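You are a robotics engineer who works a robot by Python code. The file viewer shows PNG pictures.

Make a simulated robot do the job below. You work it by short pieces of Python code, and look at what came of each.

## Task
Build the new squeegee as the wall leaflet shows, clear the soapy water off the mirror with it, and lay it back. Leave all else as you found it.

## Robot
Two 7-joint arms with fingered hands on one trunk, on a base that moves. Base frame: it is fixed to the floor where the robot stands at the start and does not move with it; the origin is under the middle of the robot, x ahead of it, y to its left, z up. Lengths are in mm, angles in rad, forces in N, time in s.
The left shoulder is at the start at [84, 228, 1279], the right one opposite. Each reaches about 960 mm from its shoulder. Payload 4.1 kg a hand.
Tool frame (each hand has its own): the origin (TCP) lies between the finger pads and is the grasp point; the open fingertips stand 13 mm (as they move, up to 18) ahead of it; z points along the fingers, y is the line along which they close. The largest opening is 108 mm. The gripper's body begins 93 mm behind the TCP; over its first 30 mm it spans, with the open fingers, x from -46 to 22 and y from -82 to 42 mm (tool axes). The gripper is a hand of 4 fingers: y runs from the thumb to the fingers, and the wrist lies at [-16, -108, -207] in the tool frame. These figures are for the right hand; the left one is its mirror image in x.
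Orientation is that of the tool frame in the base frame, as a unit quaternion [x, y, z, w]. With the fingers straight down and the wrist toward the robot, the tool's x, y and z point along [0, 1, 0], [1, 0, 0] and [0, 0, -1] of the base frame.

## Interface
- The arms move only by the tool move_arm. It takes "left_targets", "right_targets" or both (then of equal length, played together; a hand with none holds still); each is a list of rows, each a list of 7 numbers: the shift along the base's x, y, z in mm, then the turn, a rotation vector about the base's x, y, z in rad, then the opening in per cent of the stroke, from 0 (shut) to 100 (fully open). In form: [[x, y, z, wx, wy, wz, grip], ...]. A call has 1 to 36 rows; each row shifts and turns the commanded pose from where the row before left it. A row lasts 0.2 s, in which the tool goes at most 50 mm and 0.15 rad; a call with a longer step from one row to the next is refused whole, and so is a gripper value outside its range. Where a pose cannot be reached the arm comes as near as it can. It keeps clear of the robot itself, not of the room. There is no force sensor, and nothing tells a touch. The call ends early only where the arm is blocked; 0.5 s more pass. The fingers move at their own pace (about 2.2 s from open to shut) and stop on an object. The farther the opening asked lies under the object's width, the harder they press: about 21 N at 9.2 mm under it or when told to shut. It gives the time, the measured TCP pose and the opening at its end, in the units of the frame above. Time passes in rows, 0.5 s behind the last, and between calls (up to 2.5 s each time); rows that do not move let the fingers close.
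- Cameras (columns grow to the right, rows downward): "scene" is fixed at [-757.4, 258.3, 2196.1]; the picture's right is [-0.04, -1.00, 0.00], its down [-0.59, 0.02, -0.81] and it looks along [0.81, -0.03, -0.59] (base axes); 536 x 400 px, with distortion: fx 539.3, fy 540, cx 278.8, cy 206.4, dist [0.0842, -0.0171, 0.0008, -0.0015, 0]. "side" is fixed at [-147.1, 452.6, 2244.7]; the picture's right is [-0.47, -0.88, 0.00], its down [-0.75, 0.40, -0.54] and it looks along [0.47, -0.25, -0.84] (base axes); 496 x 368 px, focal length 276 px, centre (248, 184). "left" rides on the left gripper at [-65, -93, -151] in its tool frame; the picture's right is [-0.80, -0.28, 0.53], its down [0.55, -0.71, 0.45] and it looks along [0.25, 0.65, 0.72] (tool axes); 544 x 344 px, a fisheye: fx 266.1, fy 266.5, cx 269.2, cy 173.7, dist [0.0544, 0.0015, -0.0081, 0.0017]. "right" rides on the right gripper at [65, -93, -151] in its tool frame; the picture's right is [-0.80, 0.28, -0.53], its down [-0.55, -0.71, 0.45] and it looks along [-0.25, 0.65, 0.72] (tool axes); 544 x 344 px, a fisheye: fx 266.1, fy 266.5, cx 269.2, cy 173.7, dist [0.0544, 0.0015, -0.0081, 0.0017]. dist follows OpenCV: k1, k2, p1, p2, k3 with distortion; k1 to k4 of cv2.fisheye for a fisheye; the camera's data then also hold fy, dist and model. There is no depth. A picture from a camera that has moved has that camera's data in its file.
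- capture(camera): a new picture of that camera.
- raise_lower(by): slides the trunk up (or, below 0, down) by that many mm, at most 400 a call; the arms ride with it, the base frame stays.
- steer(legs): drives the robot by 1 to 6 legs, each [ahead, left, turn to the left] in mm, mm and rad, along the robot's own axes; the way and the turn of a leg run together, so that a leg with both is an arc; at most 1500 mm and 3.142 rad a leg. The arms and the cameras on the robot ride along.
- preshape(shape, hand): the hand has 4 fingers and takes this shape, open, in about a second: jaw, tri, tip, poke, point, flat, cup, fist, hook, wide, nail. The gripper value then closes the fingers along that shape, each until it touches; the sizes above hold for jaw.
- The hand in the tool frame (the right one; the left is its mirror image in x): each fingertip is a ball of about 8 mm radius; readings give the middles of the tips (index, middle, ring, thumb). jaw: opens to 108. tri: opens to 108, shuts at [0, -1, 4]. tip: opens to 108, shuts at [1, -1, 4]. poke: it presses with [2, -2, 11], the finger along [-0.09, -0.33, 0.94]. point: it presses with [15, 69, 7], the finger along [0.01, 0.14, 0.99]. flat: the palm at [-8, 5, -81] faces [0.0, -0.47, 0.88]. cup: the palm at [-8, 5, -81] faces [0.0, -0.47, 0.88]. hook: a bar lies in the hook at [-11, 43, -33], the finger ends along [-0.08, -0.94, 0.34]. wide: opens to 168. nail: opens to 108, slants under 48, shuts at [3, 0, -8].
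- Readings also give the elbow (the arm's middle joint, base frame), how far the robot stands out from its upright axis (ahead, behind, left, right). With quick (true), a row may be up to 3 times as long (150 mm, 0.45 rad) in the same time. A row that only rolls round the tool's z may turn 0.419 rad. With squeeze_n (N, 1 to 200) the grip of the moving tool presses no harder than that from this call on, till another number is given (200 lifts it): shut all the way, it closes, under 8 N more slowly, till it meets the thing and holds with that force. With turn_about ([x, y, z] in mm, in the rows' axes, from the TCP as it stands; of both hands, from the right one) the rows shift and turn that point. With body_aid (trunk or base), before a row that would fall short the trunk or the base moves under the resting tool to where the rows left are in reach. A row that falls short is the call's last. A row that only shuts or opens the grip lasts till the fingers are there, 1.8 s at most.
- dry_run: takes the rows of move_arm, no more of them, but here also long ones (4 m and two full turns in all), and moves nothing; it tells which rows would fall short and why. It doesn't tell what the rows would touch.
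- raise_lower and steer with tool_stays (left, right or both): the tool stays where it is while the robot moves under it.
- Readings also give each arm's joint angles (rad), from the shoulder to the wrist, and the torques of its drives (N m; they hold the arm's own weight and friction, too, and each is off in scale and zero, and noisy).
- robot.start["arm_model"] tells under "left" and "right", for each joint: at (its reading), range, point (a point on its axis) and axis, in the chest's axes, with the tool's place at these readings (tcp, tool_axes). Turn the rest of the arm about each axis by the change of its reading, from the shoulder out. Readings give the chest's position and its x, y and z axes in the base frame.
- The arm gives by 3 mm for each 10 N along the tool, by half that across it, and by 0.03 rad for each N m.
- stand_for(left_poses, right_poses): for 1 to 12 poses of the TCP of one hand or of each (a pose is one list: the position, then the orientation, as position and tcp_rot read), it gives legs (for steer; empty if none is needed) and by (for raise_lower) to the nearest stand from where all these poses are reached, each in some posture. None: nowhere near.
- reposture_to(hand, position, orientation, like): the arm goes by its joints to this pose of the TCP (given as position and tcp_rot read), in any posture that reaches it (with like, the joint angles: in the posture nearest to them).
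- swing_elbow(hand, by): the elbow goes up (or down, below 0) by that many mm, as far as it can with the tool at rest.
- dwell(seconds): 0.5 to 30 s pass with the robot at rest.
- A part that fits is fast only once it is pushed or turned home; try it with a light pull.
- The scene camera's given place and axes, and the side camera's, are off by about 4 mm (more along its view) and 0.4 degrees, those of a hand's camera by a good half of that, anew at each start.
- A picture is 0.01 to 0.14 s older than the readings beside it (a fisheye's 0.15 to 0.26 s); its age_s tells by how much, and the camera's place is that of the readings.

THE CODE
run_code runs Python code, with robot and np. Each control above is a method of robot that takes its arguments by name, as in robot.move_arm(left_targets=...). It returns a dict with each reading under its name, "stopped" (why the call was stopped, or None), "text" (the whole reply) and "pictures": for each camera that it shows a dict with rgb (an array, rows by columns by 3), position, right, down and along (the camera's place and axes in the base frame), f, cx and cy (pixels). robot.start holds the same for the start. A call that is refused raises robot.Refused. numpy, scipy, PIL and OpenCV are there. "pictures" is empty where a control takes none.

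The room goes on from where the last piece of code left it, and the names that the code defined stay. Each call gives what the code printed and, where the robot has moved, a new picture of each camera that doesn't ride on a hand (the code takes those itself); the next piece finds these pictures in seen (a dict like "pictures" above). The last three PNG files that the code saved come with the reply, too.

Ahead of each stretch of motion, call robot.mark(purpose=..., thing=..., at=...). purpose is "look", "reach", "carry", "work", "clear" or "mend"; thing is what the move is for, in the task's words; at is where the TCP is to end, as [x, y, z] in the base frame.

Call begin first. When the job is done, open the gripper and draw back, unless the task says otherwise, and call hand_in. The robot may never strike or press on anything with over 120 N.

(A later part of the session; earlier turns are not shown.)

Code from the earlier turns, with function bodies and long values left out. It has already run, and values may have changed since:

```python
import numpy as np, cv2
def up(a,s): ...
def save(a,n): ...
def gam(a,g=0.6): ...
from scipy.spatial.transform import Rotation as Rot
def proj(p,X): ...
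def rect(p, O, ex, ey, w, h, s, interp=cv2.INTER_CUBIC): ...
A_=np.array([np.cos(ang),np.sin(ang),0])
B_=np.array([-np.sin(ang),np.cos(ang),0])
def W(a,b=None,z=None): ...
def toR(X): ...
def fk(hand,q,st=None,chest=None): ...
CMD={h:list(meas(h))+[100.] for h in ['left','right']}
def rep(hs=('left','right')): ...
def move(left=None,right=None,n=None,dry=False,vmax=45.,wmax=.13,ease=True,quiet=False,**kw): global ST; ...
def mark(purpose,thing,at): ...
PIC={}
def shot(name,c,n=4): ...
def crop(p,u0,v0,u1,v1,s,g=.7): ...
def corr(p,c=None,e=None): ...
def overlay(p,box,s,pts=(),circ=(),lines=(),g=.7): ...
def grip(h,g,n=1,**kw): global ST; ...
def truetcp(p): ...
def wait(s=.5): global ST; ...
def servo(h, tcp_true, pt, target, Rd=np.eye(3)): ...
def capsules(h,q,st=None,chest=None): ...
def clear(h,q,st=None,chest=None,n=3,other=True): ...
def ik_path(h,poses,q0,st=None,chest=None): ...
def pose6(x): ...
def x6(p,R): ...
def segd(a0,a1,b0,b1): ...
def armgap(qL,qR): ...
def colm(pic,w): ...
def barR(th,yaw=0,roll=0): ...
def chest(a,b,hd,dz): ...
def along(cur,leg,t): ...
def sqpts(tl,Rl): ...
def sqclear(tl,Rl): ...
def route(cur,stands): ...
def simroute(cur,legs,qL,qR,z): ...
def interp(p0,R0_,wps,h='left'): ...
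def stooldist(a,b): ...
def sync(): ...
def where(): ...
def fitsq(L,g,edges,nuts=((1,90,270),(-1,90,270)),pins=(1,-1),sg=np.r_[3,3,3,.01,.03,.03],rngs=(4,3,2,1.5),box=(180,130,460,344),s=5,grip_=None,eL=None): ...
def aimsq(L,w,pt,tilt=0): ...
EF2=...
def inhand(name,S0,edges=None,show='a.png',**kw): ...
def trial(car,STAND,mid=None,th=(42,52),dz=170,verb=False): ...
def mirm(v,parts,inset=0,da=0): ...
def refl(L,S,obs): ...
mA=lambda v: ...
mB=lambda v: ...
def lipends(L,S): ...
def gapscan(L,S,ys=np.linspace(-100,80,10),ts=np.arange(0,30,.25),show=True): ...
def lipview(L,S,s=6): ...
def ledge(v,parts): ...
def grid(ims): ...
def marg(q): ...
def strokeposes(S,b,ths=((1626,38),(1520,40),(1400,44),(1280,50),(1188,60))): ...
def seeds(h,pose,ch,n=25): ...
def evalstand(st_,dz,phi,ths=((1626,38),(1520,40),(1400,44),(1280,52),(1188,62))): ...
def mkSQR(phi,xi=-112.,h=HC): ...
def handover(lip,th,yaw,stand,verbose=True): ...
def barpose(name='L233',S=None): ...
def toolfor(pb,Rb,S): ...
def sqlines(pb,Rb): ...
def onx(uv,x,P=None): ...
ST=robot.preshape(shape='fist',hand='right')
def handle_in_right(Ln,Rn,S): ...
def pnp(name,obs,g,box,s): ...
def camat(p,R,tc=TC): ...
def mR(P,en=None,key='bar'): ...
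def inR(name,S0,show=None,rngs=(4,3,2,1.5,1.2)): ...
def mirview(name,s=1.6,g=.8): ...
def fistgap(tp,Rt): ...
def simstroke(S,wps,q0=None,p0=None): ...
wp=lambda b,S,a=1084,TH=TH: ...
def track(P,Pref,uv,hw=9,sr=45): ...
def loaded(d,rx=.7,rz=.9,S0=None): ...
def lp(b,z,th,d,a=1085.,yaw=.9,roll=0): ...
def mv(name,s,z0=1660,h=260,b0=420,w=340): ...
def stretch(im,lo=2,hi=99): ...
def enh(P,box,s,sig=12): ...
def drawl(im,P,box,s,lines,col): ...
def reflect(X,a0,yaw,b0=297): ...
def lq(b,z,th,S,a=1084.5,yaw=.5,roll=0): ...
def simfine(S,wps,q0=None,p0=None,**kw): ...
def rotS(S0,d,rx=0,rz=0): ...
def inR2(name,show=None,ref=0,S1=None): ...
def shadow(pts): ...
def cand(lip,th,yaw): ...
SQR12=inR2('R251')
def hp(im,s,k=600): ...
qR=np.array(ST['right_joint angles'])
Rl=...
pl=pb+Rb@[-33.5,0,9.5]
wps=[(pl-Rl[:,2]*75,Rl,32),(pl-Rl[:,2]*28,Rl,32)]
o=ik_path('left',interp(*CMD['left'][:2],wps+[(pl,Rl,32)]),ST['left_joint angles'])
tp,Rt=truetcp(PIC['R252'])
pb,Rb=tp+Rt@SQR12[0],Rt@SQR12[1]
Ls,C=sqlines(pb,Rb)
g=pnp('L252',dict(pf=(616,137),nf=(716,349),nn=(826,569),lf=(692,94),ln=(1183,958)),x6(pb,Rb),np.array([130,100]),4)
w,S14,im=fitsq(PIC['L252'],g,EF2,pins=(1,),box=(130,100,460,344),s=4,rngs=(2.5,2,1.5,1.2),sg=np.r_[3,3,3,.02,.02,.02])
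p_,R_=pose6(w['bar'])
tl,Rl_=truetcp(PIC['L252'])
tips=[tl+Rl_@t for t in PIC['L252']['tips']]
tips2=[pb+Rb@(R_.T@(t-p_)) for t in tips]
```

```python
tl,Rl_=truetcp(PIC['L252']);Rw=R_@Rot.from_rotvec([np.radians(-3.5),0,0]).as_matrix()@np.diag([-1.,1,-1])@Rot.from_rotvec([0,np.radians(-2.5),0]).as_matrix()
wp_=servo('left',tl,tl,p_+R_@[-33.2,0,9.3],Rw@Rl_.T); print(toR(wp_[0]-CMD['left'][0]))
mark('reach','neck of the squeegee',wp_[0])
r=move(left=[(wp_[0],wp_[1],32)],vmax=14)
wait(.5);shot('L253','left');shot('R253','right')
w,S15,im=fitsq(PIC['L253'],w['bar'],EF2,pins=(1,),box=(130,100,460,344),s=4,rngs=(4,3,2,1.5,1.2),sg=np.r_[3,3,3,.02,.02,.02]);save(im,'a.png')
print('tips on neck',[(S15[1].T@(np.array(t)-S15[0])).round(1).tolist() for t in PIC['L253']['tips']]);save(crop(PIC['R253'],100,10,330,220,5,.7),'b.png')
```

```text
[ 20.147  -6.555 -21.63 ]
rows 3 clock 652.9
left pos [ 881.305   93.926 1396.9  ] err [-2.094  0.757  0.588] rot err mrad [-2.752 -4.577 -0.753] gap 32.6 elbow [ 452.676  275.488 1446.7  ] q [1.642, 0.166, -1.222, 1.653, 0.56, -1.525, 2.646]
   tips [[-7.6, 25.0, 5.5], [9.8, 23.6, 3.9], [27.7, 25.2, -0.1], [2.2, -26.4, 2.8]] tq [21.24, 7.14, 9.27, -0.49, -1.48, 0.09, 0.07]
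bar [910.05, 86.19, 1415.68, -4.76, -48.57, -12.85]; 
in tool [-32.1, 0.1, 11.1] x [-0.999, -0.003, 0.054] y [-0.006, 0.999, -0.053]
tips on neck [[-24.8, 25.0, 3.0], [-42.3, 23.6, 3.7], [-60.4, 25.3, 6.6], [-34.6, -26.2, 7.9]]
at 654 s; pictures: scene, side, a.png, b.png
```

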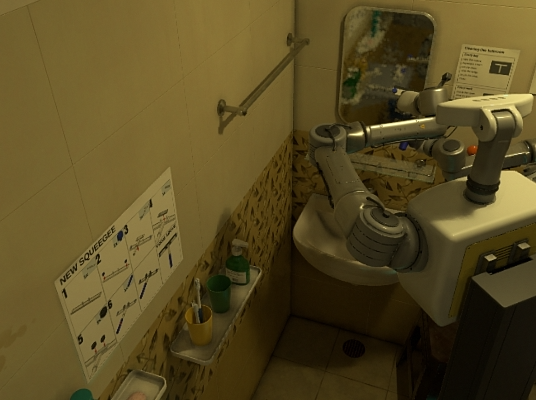

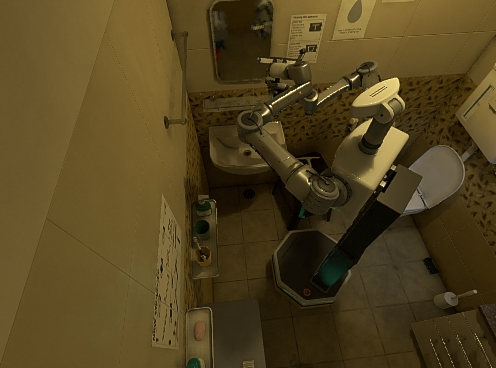

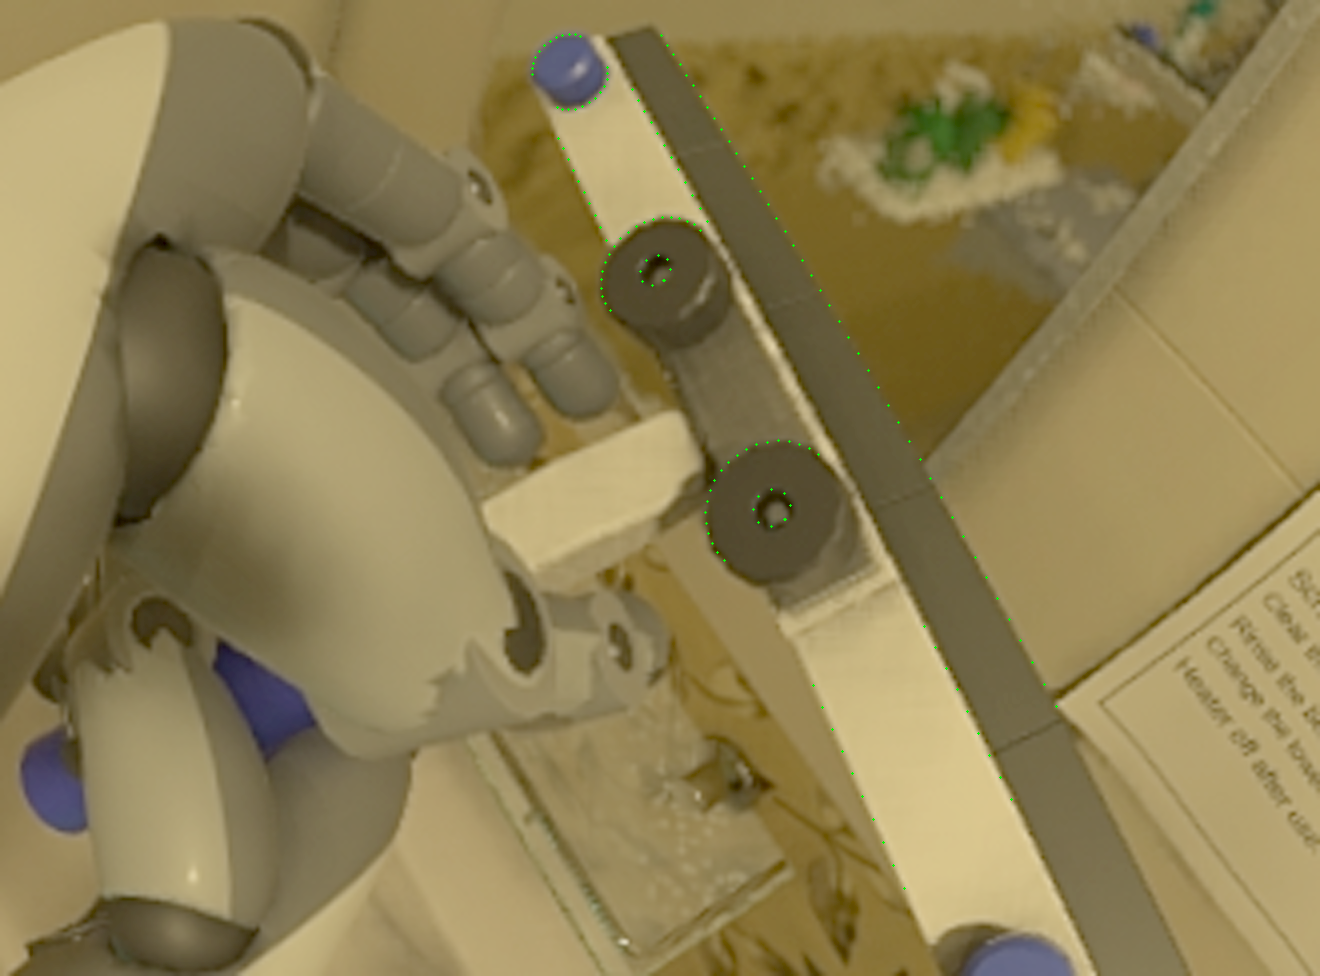

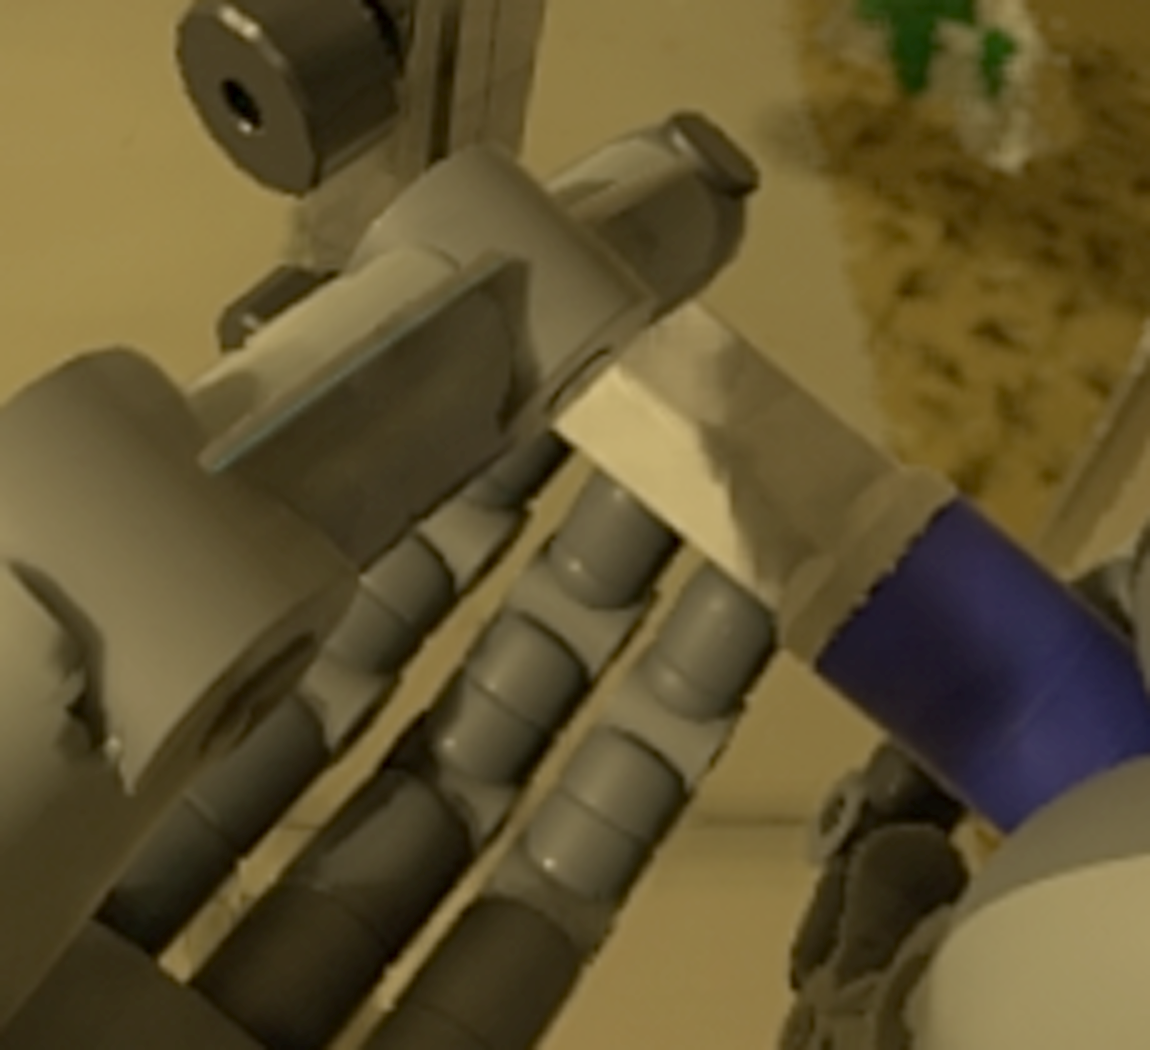

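```python
p,R=CMD['left'][:2]
r=move(left=[(p+R[:,2]*1.0,R,32)],n=1,quiet=True)
grip('left',0,1,squeeze_n=200);wait(.5);rep(['left','right'])
shot('L254','left');shot('R254','right');S16=inhand('L254',S15,show='a.png');save(crop(PIC['R254'],100,10,400,280,4,.7),'b.png')
```

```text
left pos [ 884.368   92.269 1394.7  ] err [ 0.217 -0.68  -0.99 ] rot err mrad [-0.954 -4.46   0.063] gap 13.1 elbow [ 455.008  279.802 1447.3  ] q [1.641, 0.162, -1.223, 1.649, 0.559, -1.524, 2.646]
   tips [[-9.0, 12.5, 5.1], [9.2, 12.9, 4.2], [27.9, 12.3, 0.2], [-0.7, -16.4, 2.3]] tq [22.09, 6.08, 9.63, -0.73, -1.51, 0.14, 0.1]
left pos [ 884.406   92.176 1394.7  ] err [ 0.256 -0.773 -0.99 ] rot err mrad [-0.837 -6.256  0.362] gap 10.7 elbow [ 455.008  279.802 1447.3  ] q [1.641, 0.162, -1.223, 1.649, 0.559, -1.525, 2.646]
   tips [[-10.0, 12.4, 5.4], [9.0, 12.7, 2.7], [27.9, 12.3, 0.2], [-0.7, -16.4, 2.3]] tq [21.9, 5.99, 9.99, -0.66, -1.43, 0.23, 0.04]
right pos [ 822.786  167.152 1360.   ] err [-1.589 -1.689  0.675] rot err mrad [-1.608  8.491  2.963] gap 0.0 elbow [ 827.444 -356.916 1375.9  ] q [0.887, 1.286, -1.258, 2.257, -0.461, -0.986, -2.281]
   tips [[9.1, 14.7, -13.3], [-10.1, -8.8, -62.0], [-27.0, -10.7, -68.3], [8.7, 20.3, -26.2]] tq [16.17, 10.02, 9.21, 2.68, -1.26, -0.41, -0.17]
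bar [909.8, 85.89, 1416.65, -5.28, -48.68, -13.28]; 
in tool [-33.0, -0.7, 8.8] x [-0.999, -0.005, 0.05] y [-0.007, 0.999, -0.041]
tips on neck [[-23.2, 13.1, 1.7], [-42.3, 13.4, 3.4], [-61.3, 12.9, 5.0], [-32.5, -15.6, 5.5]] lip [-54.7, -0.6, 16.6]
at 656 s; pictures: scene, side, a.png, b.png
```

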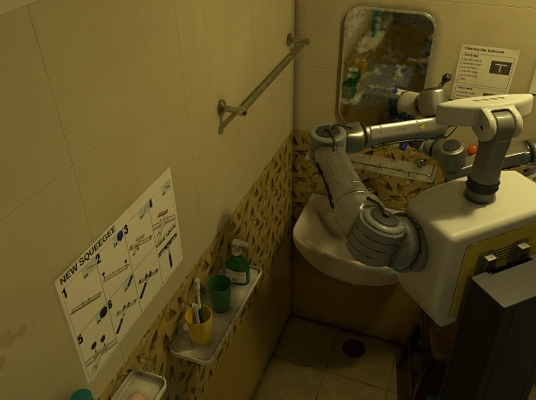

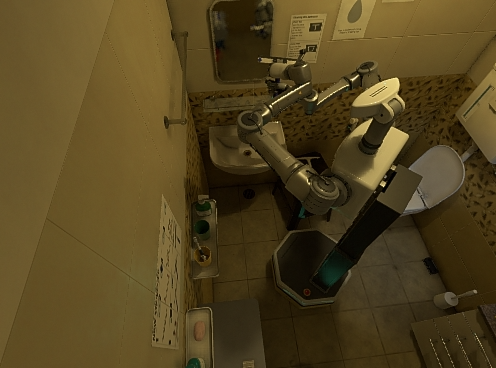

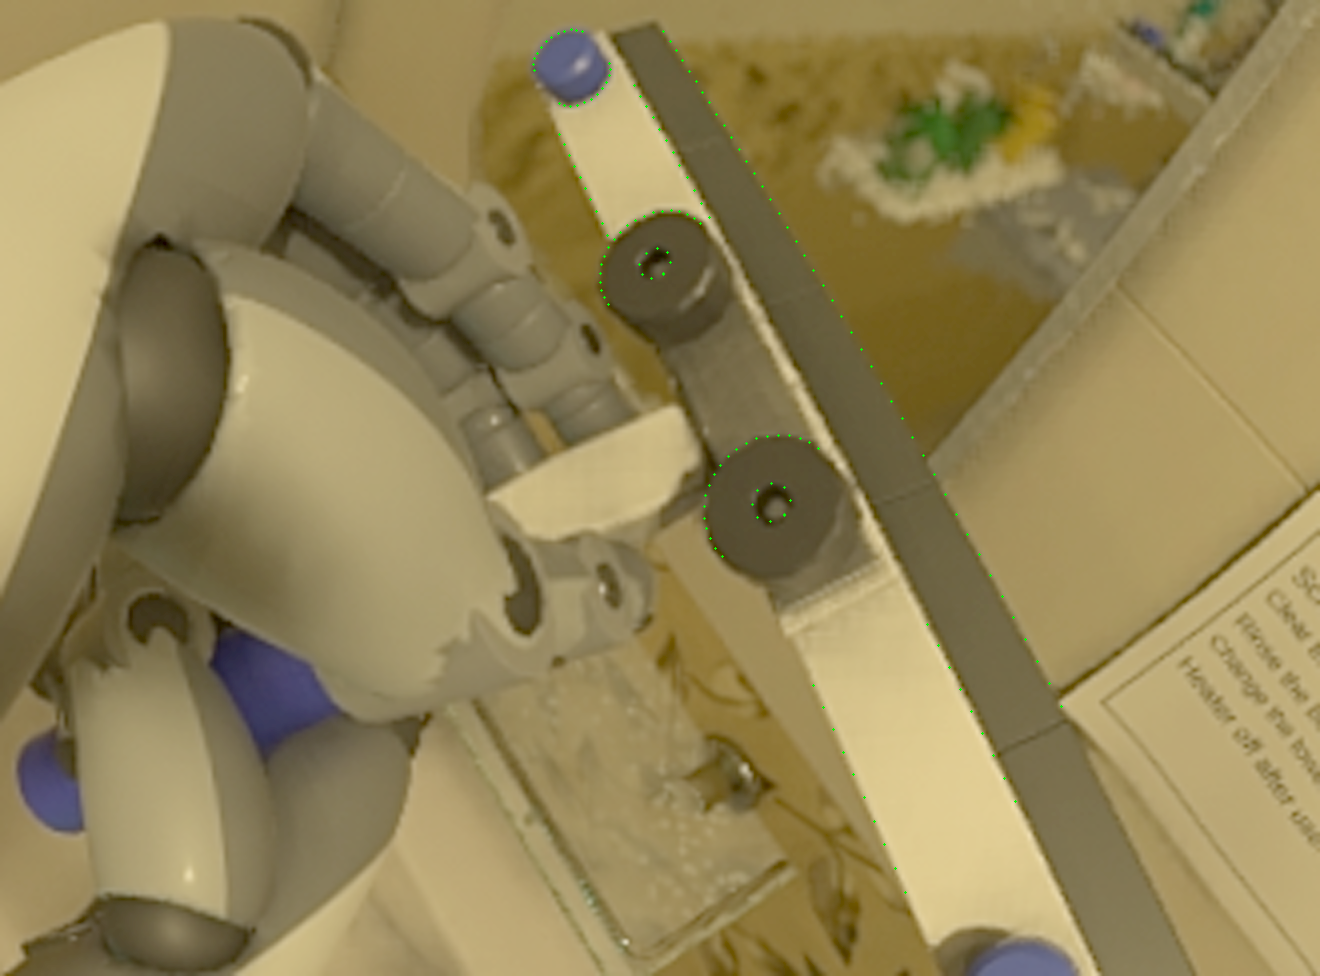

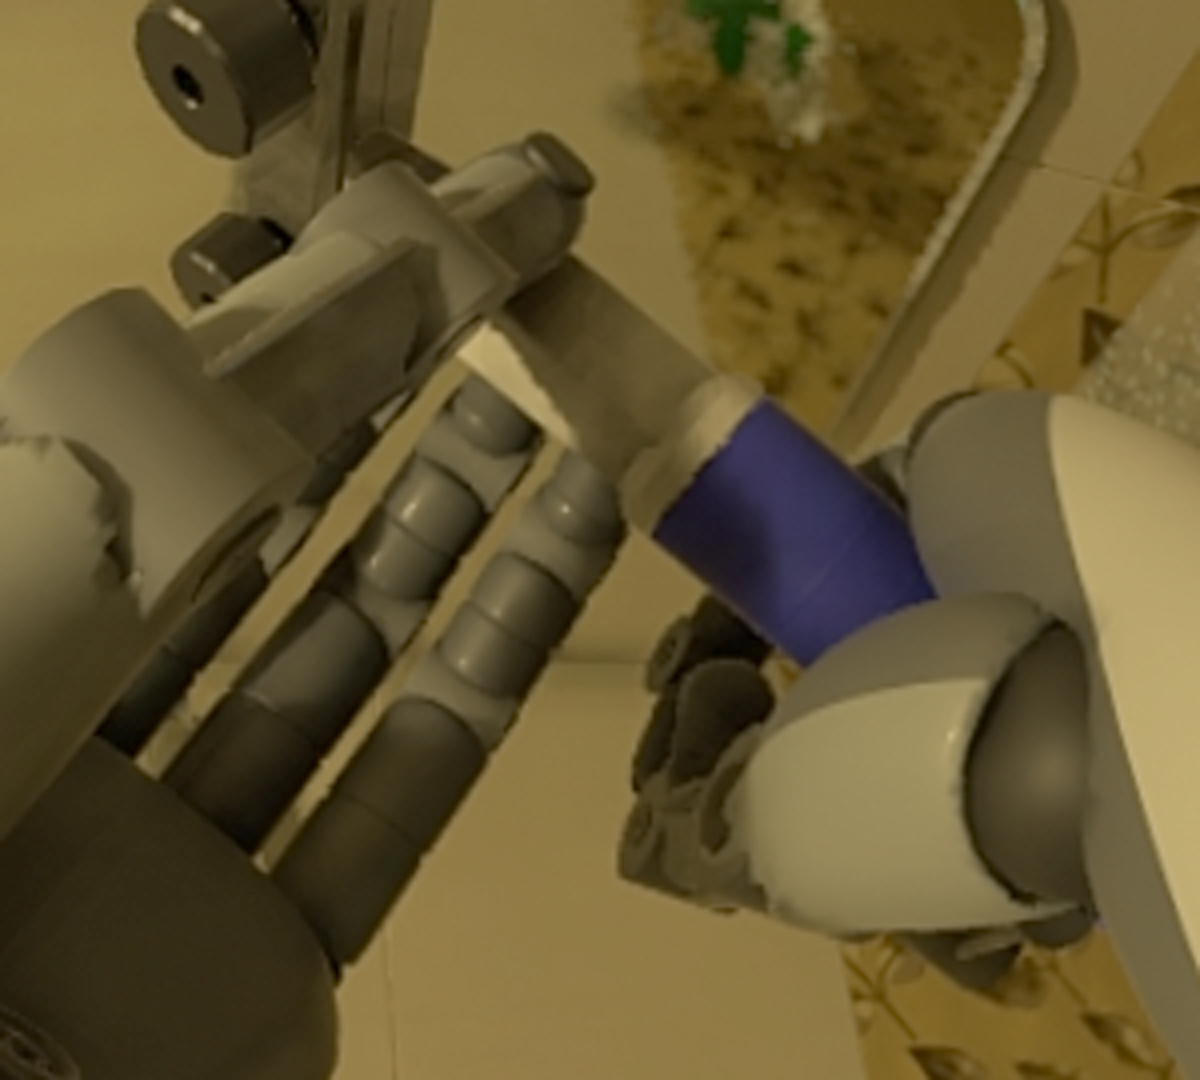

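```python
mark('clear','squeegee: right hand lets go of the grip',CMD['right'][0])
ST=robot.preshape(shape='jaw',hand='right');CMD['right'][2]=100;print(ST['stopped'])
wait(.5);rep(['left','right'])
shot('L255','left');shot('R255','right');S17=inhand('L255',S16,show='a.png');save(crop(PIC['R255'],100,10,400,344,3.4,.7),'b.png')
```

```text
None
left pos [ 884.406   92.176 1394.5  ] err [ 0.256 -0.773 -1.19 ] rot err mrad [-0.954 -4.46   0.063] gap 10.3 elbow [ 455.008  279.802 1447.3  ] q [1.641, 0.162, -1.223, 1.649, 0.559, -1.524, 2.646]
   tips [[-10.0, 12.4, 5.4], [9.2, 13.6, 4.8], [27.7, 13.6, -0.8], [-0.7, -16.4, 2.3]] tq [22.39, 6.67, 10.2, -0.48, -1.66, 0.32, 0.1]
right pos [ 822.748  167.244 1360.   ] err [-1.627 -1.597  0.675] rot err mrad [-6.418  4.596  6.075] gap 105.6 elbow [ 825.007 -356.515 1376.4  ] q [0.888, 1.288, -1.26, 2.257, -0.459, -0.984, -2.283]
   tips [[8.5, 61.4, 3.7], [-9.2, 61.9, 3.5], [-27.7, 62.4, -0.6], [-6.6, -61.0, 2.0]] tq [16.34, 10.47, 8.99, 2.66, -1.03, -0.36, -0.12]
bar [910.19, 85.42, 1416.12, -5.85, -47.98, -14.07]; 
in tool [-33.0, -1.1, 9.2] x [-0.998, -0.011, 0.061] y [-0.013, 1.0, -0.026]
tips on neck [[-23.4, 13.2, 2.0], [-42.6, 14.2, 1.4], [-61.4, 14.1, 5.9], [-32.5, -15.6, 5.3]] lip [-54.7, -1.1, 17.3]
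at 657 s; pictures: scene, side, a.png, b.png
```

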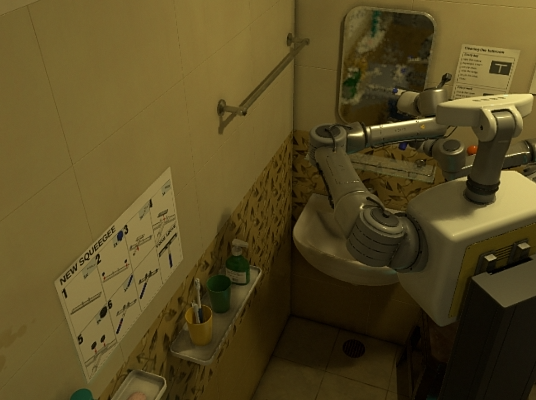

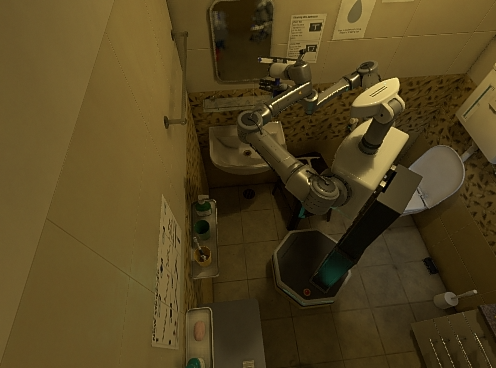

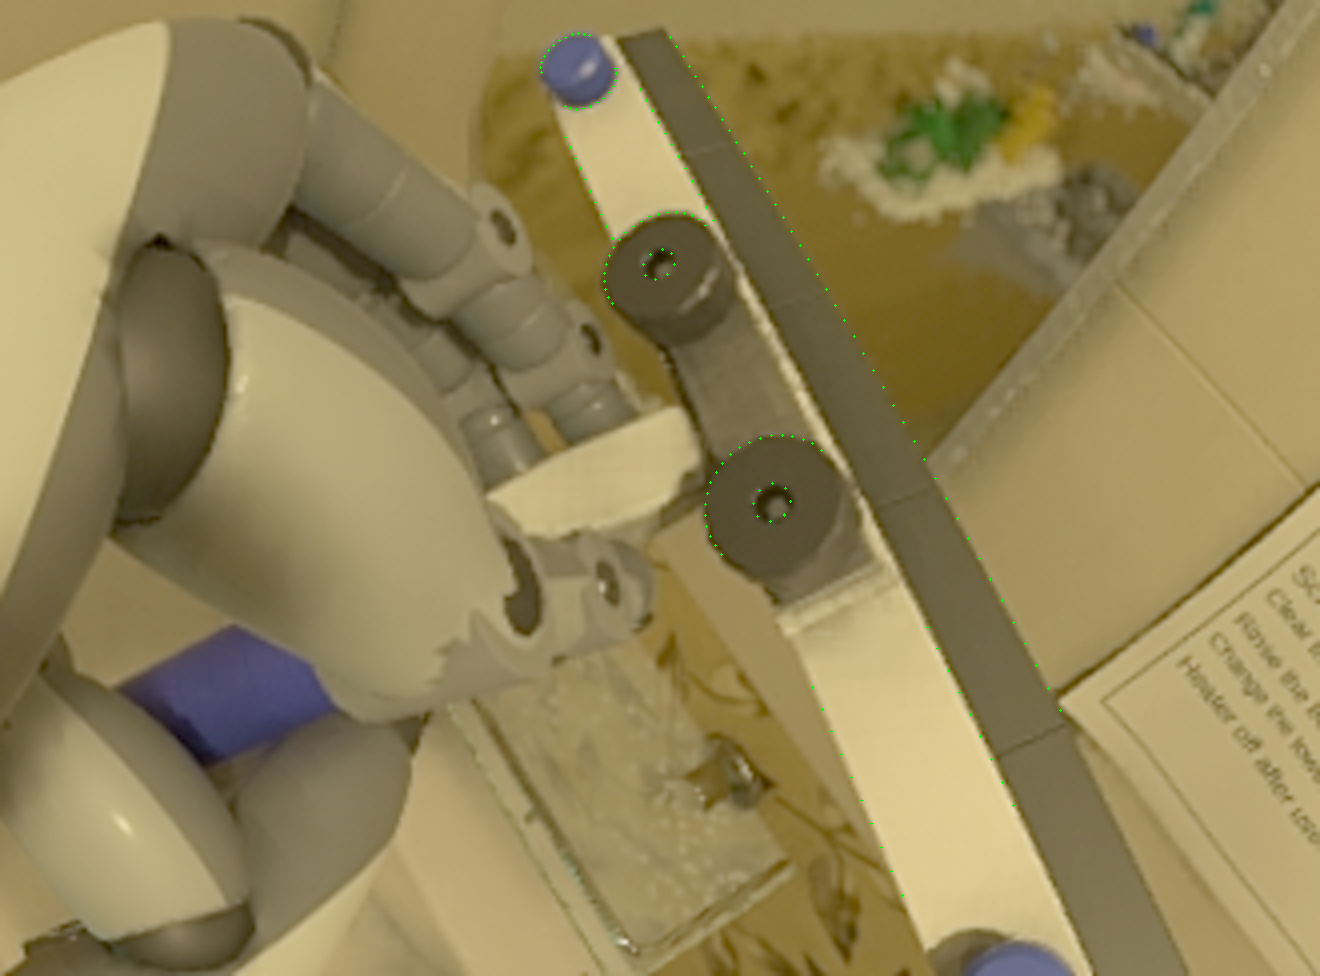

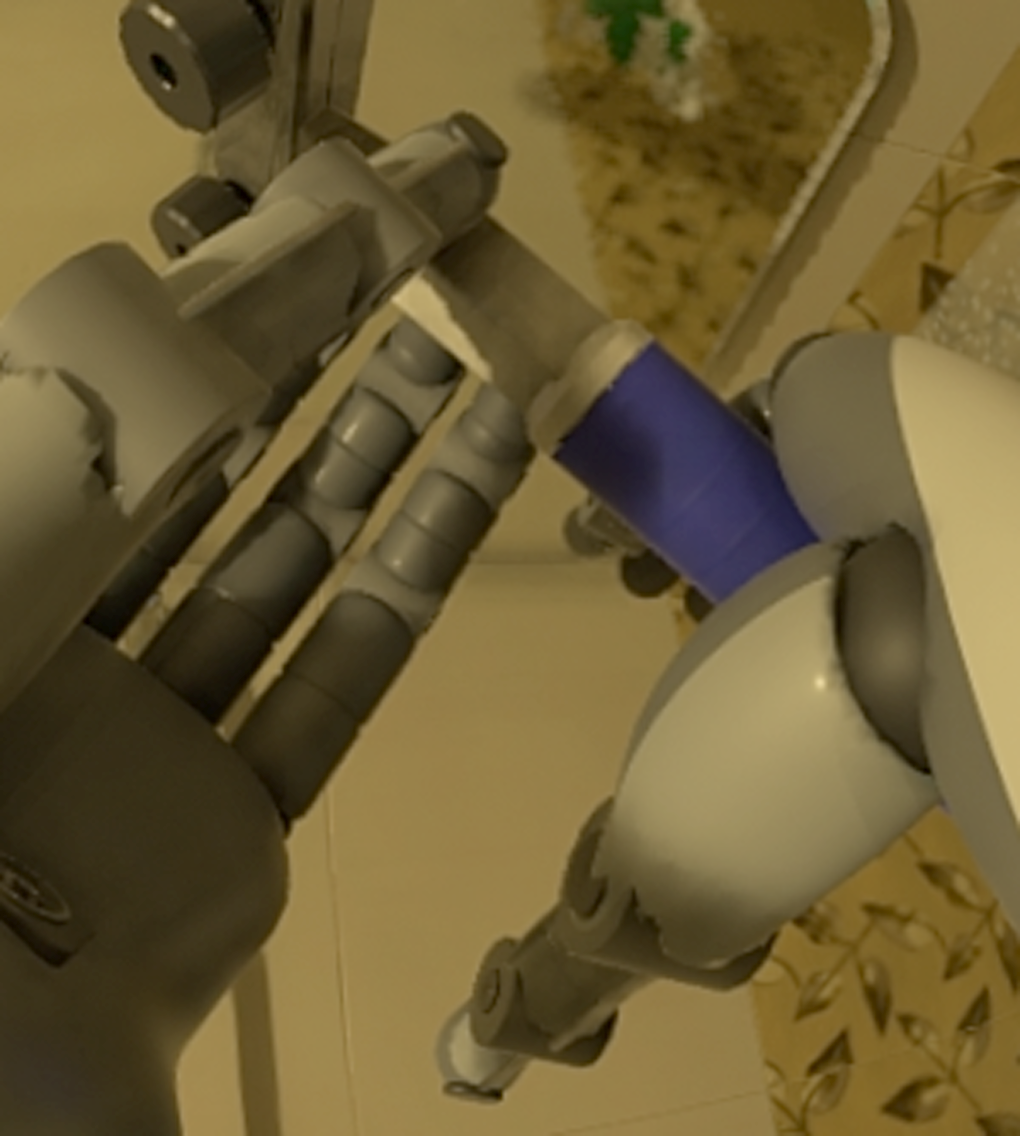

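```python
S17=(S17[0],S17[1]);SQ=S17
pR,RR=CMD['right'][:2];qR=np.array(ST['right_joint angles']);qL=np.array(ST['left_joint angles'])
print([toR(RR[:,i]).round(2) for i in range(3)],toR(pR))
def upd(pos,R): return (pos,R,100)
for tgt in[(860,-60,1250),(820,-80,1200),(850,-130,1230)]:
    wr=[upd(pR-RR[:,2]*115,RR),upd(W(*tgt),RR)]
    o=ik_path('right',interp(pR,RR,wr,'right'),qR);q=o[-1][0]
    print(tgt,q.round(2),'%.3f'%max(e for _,e in o),min(clear('right',x,n=1)[0] for x,_ in o),armgap(qL,q)[0],[toR(x).round().tolist() for x in fk('right',q)[2][[3,5]]])
print([k for k in PIC.keys()][:40])
```

```text
[array([ 0.48, -0.26,  0.84]), array([ 0.88,  0.13, -0.46]), array([0.01, 0.96, 0.29])] [ 824.375  168.841 1359.325]
(860, -60, 1250) [ 0.32  1.74 -1.2   2.11 -1.35 -0.88 -1.37] 0.000 (186, 'palm', 'glass') (256, 'wrist', 'flange') [[752.0, -507.0, 1457.0], [755.0, -268.0, 1227.0]]
(820, -80, 1200) [ 0.24  1.66 -1.28  2.11 -1.43 -1.01 -1.44] 0.000 (193, 'palm', 'glass') (267, 'wrist', 'upper') [[752.0, -510.0, 1420.0], [715.0, -288.0, 1177.0]]
(850, -130, 1230) [ 0.21  1.83 -1.27  2.07 -1.52 -1.03 -1.19] 0.000 (202, 'elbow', 'fwall') (270, 'wrist', 'upper') [[736.0, -519.0, 1485.0], [745.0, -338.0, 1207.0]]
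['L1', 'R1', 'L2', 'R2', 'L3', 'R3', 'L4', 'R4', 'L5', 'R5', 'L6', 'R6', 'L7', 'R7', 'L8', 'R8', 'L9', 'R9', 'L10', 'R10', 'L11', 'R11', 'L12', 'R12', 'L13', 'R13', 'L14', 'R14', 'L15', 'R15', 'L16', 'R16', 'L17', 'R17', 'L18', 'R18', 'L19', 'R19', 'L20', 'R20']
at 657 s; pictures: none, as the robot has not moved
```

```python
def tv(P,s=1.5):
    q=corr(P) if 'hand' in P else P
    im=gam(rect(q,W(-600,620,800),A_,-B_,600,380,s)).astype(np.uint8).copy()
    for a in range(-600,1,100): cv2.line(im,(int((a+600)*s),0),(int((a+600)*s),8),(255,0,0),1)
    for b in range(300,601,100): cv2.line(im,(0,int((620-b)*s)),(8,int((620-b)*s)),(255,0,0),1)
    return im
ks=list(PIC.keys());cands=[]
for k in ks:
    P=PIC[k]
    if 'hand' in P:
        c=toR(corr(P)['position']);uv=proj(corr(P),np.array([W(-330,362,800),W(-160,410,800),W(-330,480,800)]))
        if c[2]>1000 and (uv[:,0]>0).all() and (uv[:,0]<544).all() and (uv[:,1]>0).all() and (uv[:,1]<344).all() and c[0]<100: cands.append(k)
print(cands)
shot('SD8','side',8)
save(np.vstack([np.hstack([tv(PIC['SD8']),tv(PIC[cands[0]])]),np.hstack([tv(PIC[cands[-1]]),tv(PIC[cands[-2]])])]),'a.png')
```

```text
['L1', 'R1', 'L2', 'R2', 'L111', 'L201']
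at 657 s; pictures: a.png
```

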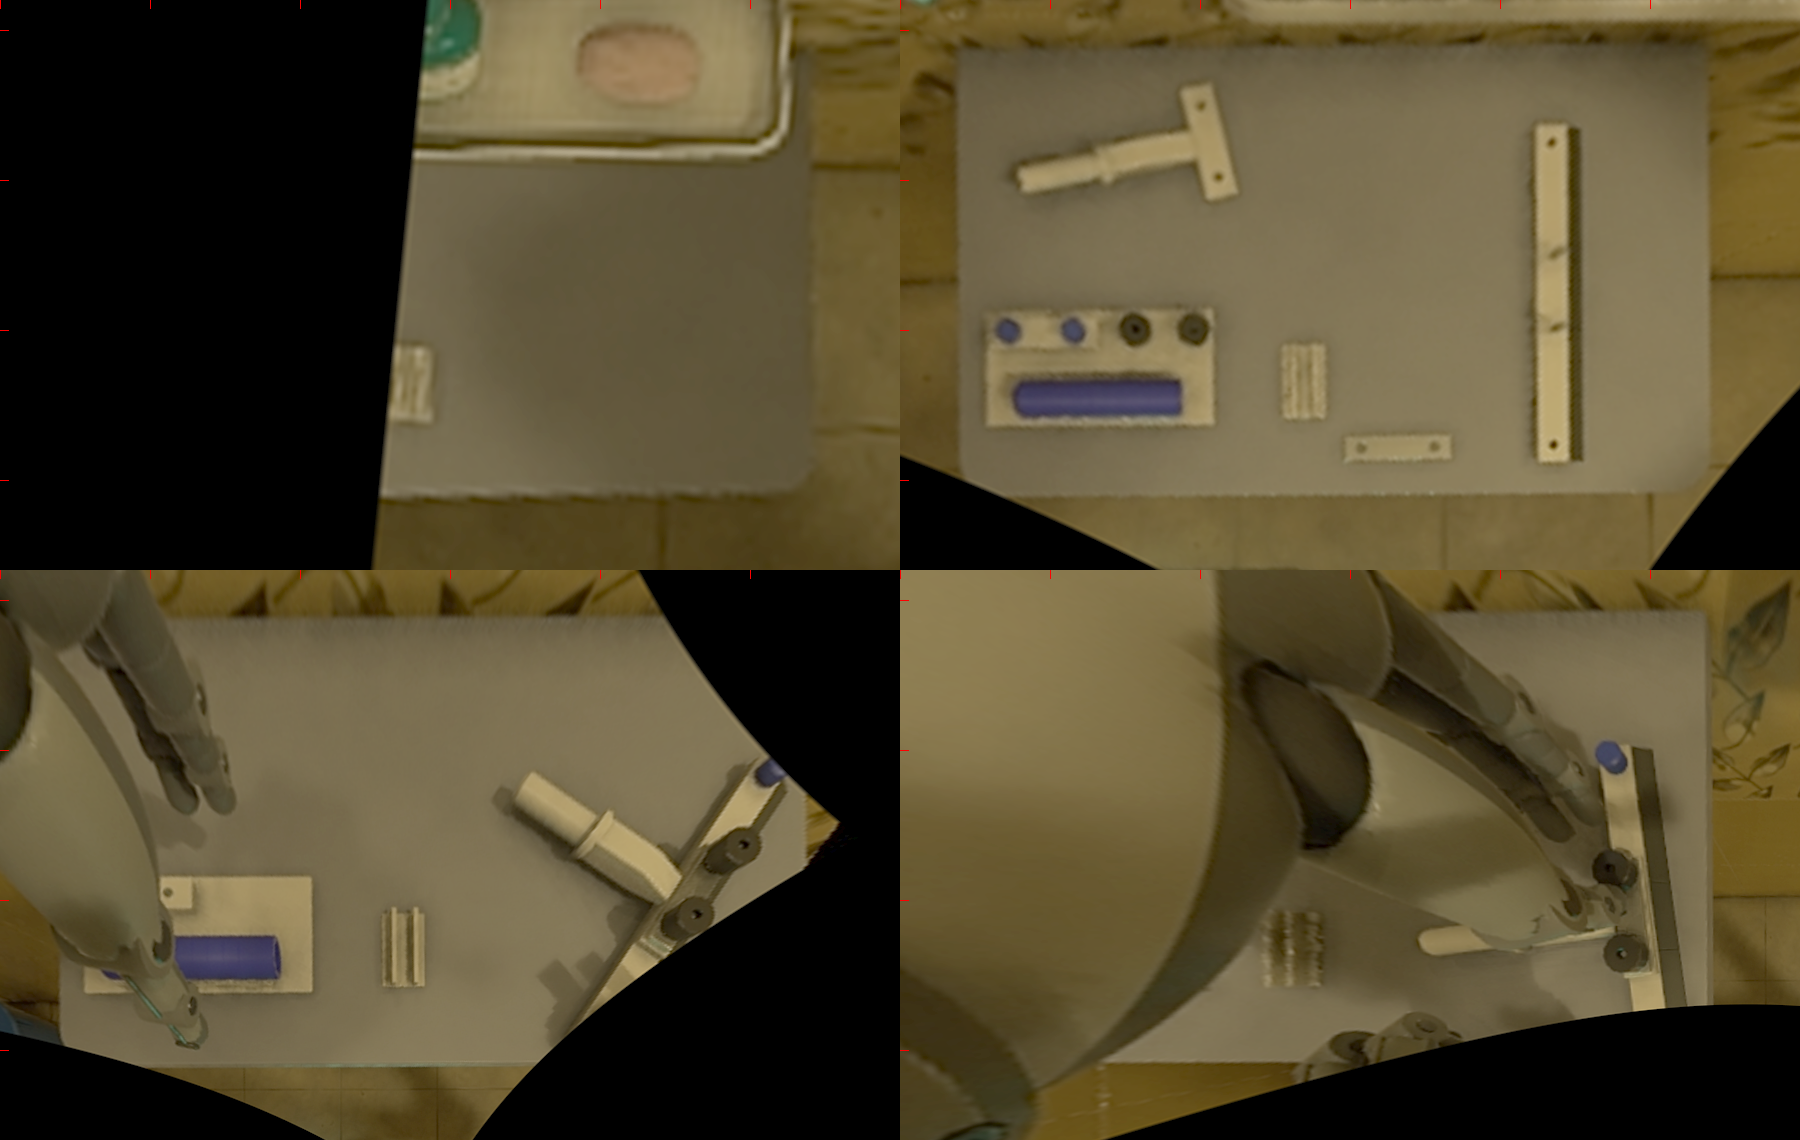

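```python
def barat(a,b,z,yaw=0,pitch=0,S=None):
    S=S or S17;Rb=barR(90+pitch,yaw);Rt=Rb@S[1].T;return W(a,b,z)-Rt@S[0],Rt
def plan(stand,carry,cyaw,cth,rpark,dz=0,show=True):
    wr=[upd(pR-RR[:,2]*115,RR),upd(W(*rpark),RR)];o=ik_path('right',interp(pR,RR,wr,'right'),qR);qr=o[-1][0]
    print('R',qr.round(2),'%.3f'%max(e for _,e in o))
    pc,Rc=barat(*carry,cyaw,cth-90);o=ik_path('left',interp(*CMD['left'][:2],[(pc,Rc,0)]),qL);ql=o[-1][0]
    print('L carry',ql.round(2),'%.3f'%max(e for _,e in o),min(clear('left',x,n=1)[0] for x,_ in o),min(armgap(x,qr)[0] for x,_ in o),toR(fk('left',ql)[2][3]).round())
    x,y,h=ST['robot x, y, heading'];legs=route((x,y,h),[stand]);print(np.round(legs,2))
    if show: simroute((x,y,h),legs,ql,qr,1412.)
    ch=chest(*stand,1412+dz-1244);p0,R0_,_,_=fk('left',ql,chest=ch);print('after turn',toR(p0).round())
    pf,Rf=barat(-165,425,808.5);wl=[(pf+[0,0,90]-40*B_,Rf,0),(pf+[0,0,20],Rf,0),(pf,Rf,0)]
    ps=interp(p0,R0_,wl);o=ik_path('left',ps,ql,chest=ch)
    for i in list(range(0,len(o),3))+[len(o)-1]: print('  ',toR(ps[i][0]).round(),o[i][0].round(2),'%.3f'%o[i][1],clear('left',o[i][0],chest=ch,n=1),sqclear(*ps[i]),toR(fk('left',o[i][0],chest=ch)[2][3]).round())
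    return legs,wr,(pc,Rc)
plan((170,-170,100),(520,200,1230),-50,80,(770,-130,1200));
```

```text
R [ 0.13  1.72 -1.35  2.19 -1.53 -1.17 -1.44] 0.000
L carry [ 1.24  1.08 -1.28  2.51  0.77 -1.46  1.91] 0.178 (64, 'upper', 'lwall') (277, 'wrist', 'upper') [ 140.  461. 1416.]
[[-31.37  51.31   0.95]]
[ 226. -156.] [(70, 'upper', 'lwall')] (90, 'sq', 'cups') [(277, 'elbow', 'fwall')]
[ 211. -154.] [(107, 'elbow', 'lwall')] (62, 'sq', 'cups') [(227, 'palm', 'glass')]
[ 196. -156.] [(135, 'palm', 'cups')] (42, 'sq', 'cups') [(214, 'elbow', 'fwall')]
[ 182. -161.] [(144, 'palm', 'cups')] (40, 'sq', 'cups') [(231, 'upper', 'fwall')]
[ 170. -170.] [(208, 'palm', 'cups')] (73, 'sq', 'cups') [(248, 'palm', 'cups')]
after turn [ -26.  325. 1227.]
   [ -33.  328. 1213.] [ 1.21  1.09 -1.3   2.5   0.73 -1.43  1.88] 0.000 [(201, 'palm', 'cups')] (68, 'sq', 'cups') [-388.   99. 1408.]
   [ -87.  347. 1112.] [ 1.01  1.13 -1.4   2.32  0.51 -1.18  1.7 ] 0.000 [(150, 'palm', 'soapshelf')] (72, 'sq', 'soapshelf') [-408.   60. 1362.]
   [-145.  367. 1005.] [ 0.87  1.1  -1.47  2.05  0.37 -0.9   1.55] 0.000 [(80, 'palm', 'soapshelf')] (35, 'sq', 'soapshelf') [-409.   39. 1321.]
   [-199.  391.  897.] [ 0.78  0.99 -1.52  1.68  0.3  -0.62  1.44] 0.000 [(69, 'palm', 'soapshelf')] (68, 'sq', 'table') [-390.   41. 1273.]
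   [-199.  426.  816.] [ 0.74  0.79 -1.52  1.31  0.28 -0.46  1.4 ] 0.000 [(67, 'palm', 'table')] (-14, 'sq', 'table') [-339.   66. 1215.]
   [-199.  426.  816.] [ 0.74  0.79 -1.52  1.31  0.28 -0.46  1.4 ] 0.000 [(67, 'palm', 'table')] (-14, 'sq', 'table') [-339.   66. 1215.]
at 657 s; pictures: none, as the robot has not moved
```

```python
def plan(stand,carry,cyaw,cth,rpark,dz=0,show=True):
    wr=[upd(pR-RR[:,2]*115,RR),upd(W(*rpark),RR)];o=ik_path('right',interp(pR,RR,wr,'right'),qR);qr=o[-1][0]
    print('R',qr.round(2),'%.3f'%max(e for _,e in o))
    pc,Rc=barat(*carry,cyaw,cth-90);ps=interp(*CMD['left'][:2],[(pc,Rc,0)]);o=ik_path('left',ps,qL);ql=o[-1][0]
    cr=capsules('right',qr);sq=min((round(min(segd(*sqpts(*pp)[:2],a,b),segd((sqpts(*pp)[0]+sqpts(*pp)[1])/2,sqpts(*pp)[2],a,b))-r_-15),k) for pp in ps for k,(a,b,r_) in {**cr,'fingers':(wr[-1][0]+RR@[0,60,0],wr[-1][0]+RR@[0,-60,0],20)}.items())
    print('L carry',ql.round(2),'%.3f'%max(e for _,e in o),min(clear('left',x,n=1)[0] for x,_ in o),min(armgap(x,qr)[0] for x,_ in o),'sq-right',sq,toR(fk('left',ql)[2][3]).round())
    x,y,h=ST['robot x, y, heading'];legs=route((x,y,h),[stand]);print(np.round(legs,2))
    if show: simroute((x,y,h),legs,ql,qr,1412.)
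    ch=chest(*stand,1412+dz-1244);p0,R0_,_,_=fk('left',ql,chest=ch);print('after turn',toR(p0).round())
    pf,Rf=barat(-165,425,808.5);wl=[(barat(-110,320,930)[0],Rf,0),(pf+[0,0,45]-15*B_,Rf,0),(pf+[0,0,20],Rf,0),(pf,Rf,0)]
    ps=interp(p0,R0_,wl);o=ik_path('left',ps,ql,chest=ch)
    for i in list(range(0,len(o),3))+[len(o)-1]: print('  ',toR(ps[i][0]).round(),o[i][0].round(2),'%.3f'%o[i][1],clear('left',o[i][0],chest=ch,n=1),sqclear(*ps[i]),toR(fk('left',o[i][0],chest=ch)[2][3]).round())
    return legs,wr,(pc,Rc)
legs,wr,(pc,Rc)=plan((170,-170,100),(610,50,1150),-52,80,(800,-190,1180));
```

```text
R [ 0.07  1.77 -1.38  2.03 -1.65 -1.24 -1.21] 0.000
L carry [ 1.41  0.48 -1.63  2.44  0.58 -1.59  2.27] 0.001 (84, 'elbow', 'rail') (274, 'wrist', 'upper') sq-right (141, 'fingers') [ 355.  384. 1381.]
[[-31.37  51.31   0.95]]
[ 226. -156.] [(97, 'elbow', 'rail')] (272, 'sq', 'glass') [(274, 'palm', 'fwall')]
[ 211. -154.] [(124, 'elbow', 'cups')] (230, 'sq', 'cups') [(207, 'palm', 'glass')]
[ 196. -156.] [(139, 'elbow', 'cups')] (201, 'sq', 'cups') [(202, 'palm', 'glass')]
[ 182. -161.] [(198, 'elbow', 'lwall')] (130, 'sq', 'cups') [(174, 'wrist', 'glass')]
[ 170. -170.] [(200, 'palm', 'cups')] (107, 'sq', 'cups') [(229, 'wrist', 'glass')]
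after turn [ 189.  251. 1153.]
   [ 175.  254. 1144.] [ 1.39  0.52 -1.66  2.44  0.55 -1.57  2.25] 0.000 [(195, 'palm', 'cups')] (104, 'sq', 'cups') [-212.  231. 1378.]
   [  74.  275. 1078.] [ 1.26  0.76 -1.8   2.41  0.33 -1.36  2.1 ] 0.000 [(167, 'palm', 'cups')] (84, 'sq', 'cups') [-305.  177. 1360.]
   [ -33.  298. 1009.] [ 1.15  0.97 -1.89  2.25  0.17 -1.08  1.97] 0.000 [(161, 'palm', 'soapshelf')] (39, 'sq', 'cupshelf') [-370.  114. 1355.]
   [-141.  320.  939.] [ 1.04  1.07 -1.92  1.99  0.05 -0.78  1.9 ] 0.000 [(124, 'palm', 'soapshelf')] (93, 'sq', 'cupshelf') [-399.   69. 1346.]
   [-197.  409.  862.] [ 0.99  0.91 -1.88  1.49  0.09 -0.44  1.86] 0.000 [(79, 'palm', 'soapshelf')] (33, 'sq', 'table') [-364.   97. 1298.]
   [-199.  426.  816.] [ 0.91  0.8  -1.84  1.27  0.07 -0.35  1.86] 0.000 [(67, 'palm', 'table')] (-14, 'sq', 'table') [-337.  102. 1255.]
at 657 s; pictures: none, as the robot has not moved
```

```python
mark('clear','squeegee: right hand draws off the grip',wr[0][0])
r=move(right=[(pR-RR[:,2]*25-RR[:,1]*2,RR,100),wr[0]],left=[(CMD['left'][0],CMD['left'][1],0)],vmax=30,squeeze_n=200)
wait(.5);shot('L256','left');shot('R256','right');S18=inhand('L256',S17,show='a.png');save(up(gam(PIC['R256']['rgb']),2.5),'b.png')
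```

```text
rows 6 clock 659.9
left pos [ 884.156   93.046 1396.3  ] err [0.005 0.097 0.61 ] rot err mrad [-2.752 -4.577 -0.753] gap 9.9 elbow [ 455.008  279.802 1447.3  ] q [1.642, 0.162, -1.222, 1.649, 0.56, -1.525, 2.644]
   tips [[-10.0, 12.4, 5.4], [10.3, 13.1, 3.9], [26.9, 12.8, -0.1], [-0.7, -16.4, 2.3]] tq [22.24, 6.63, 10.26, -0.8, -1.73, 0.27, 0.08]
right pos [ 822.416   56.783 1328.2  ] err [-0.862 -1.987  2.164] rot err mrad [-7.061  1.4    4.933] gap 105.6 elbow [ 783.709 -458.118 1413.4  ] q [0.6, 1.564, -1.199, 2.339, -0.785, -0.883, -1.991]
   tips [[8.5, 61.4, 3.7], [-9.3, 61.0, 4.8], [-27.7, 62.4, -0.6], [-6.6, -61.0, 2.0]] tq [10.85, 13.69, 7.55, 3.29, -0.5, -0.64, -0.1]
bar [911.19, 85.19, 1416.69, -5.92, -47.7, -13.85]; 
in tool [-33.0, -0.6, 9.7] x [-0.998, -0.008, 0.066] y [-0.01, 1.0, -0.026]
tips on neck [[-23.3, 12.9, 2.5], [-43.7, 13.4, 2.6], [-60.5, 13.1, 5.5], [-32.6, -15.9, 5.7]] lip [-54.5, -0.6, 17.9]
at 660 s; pictures: scene, side, a.png, b.png
```

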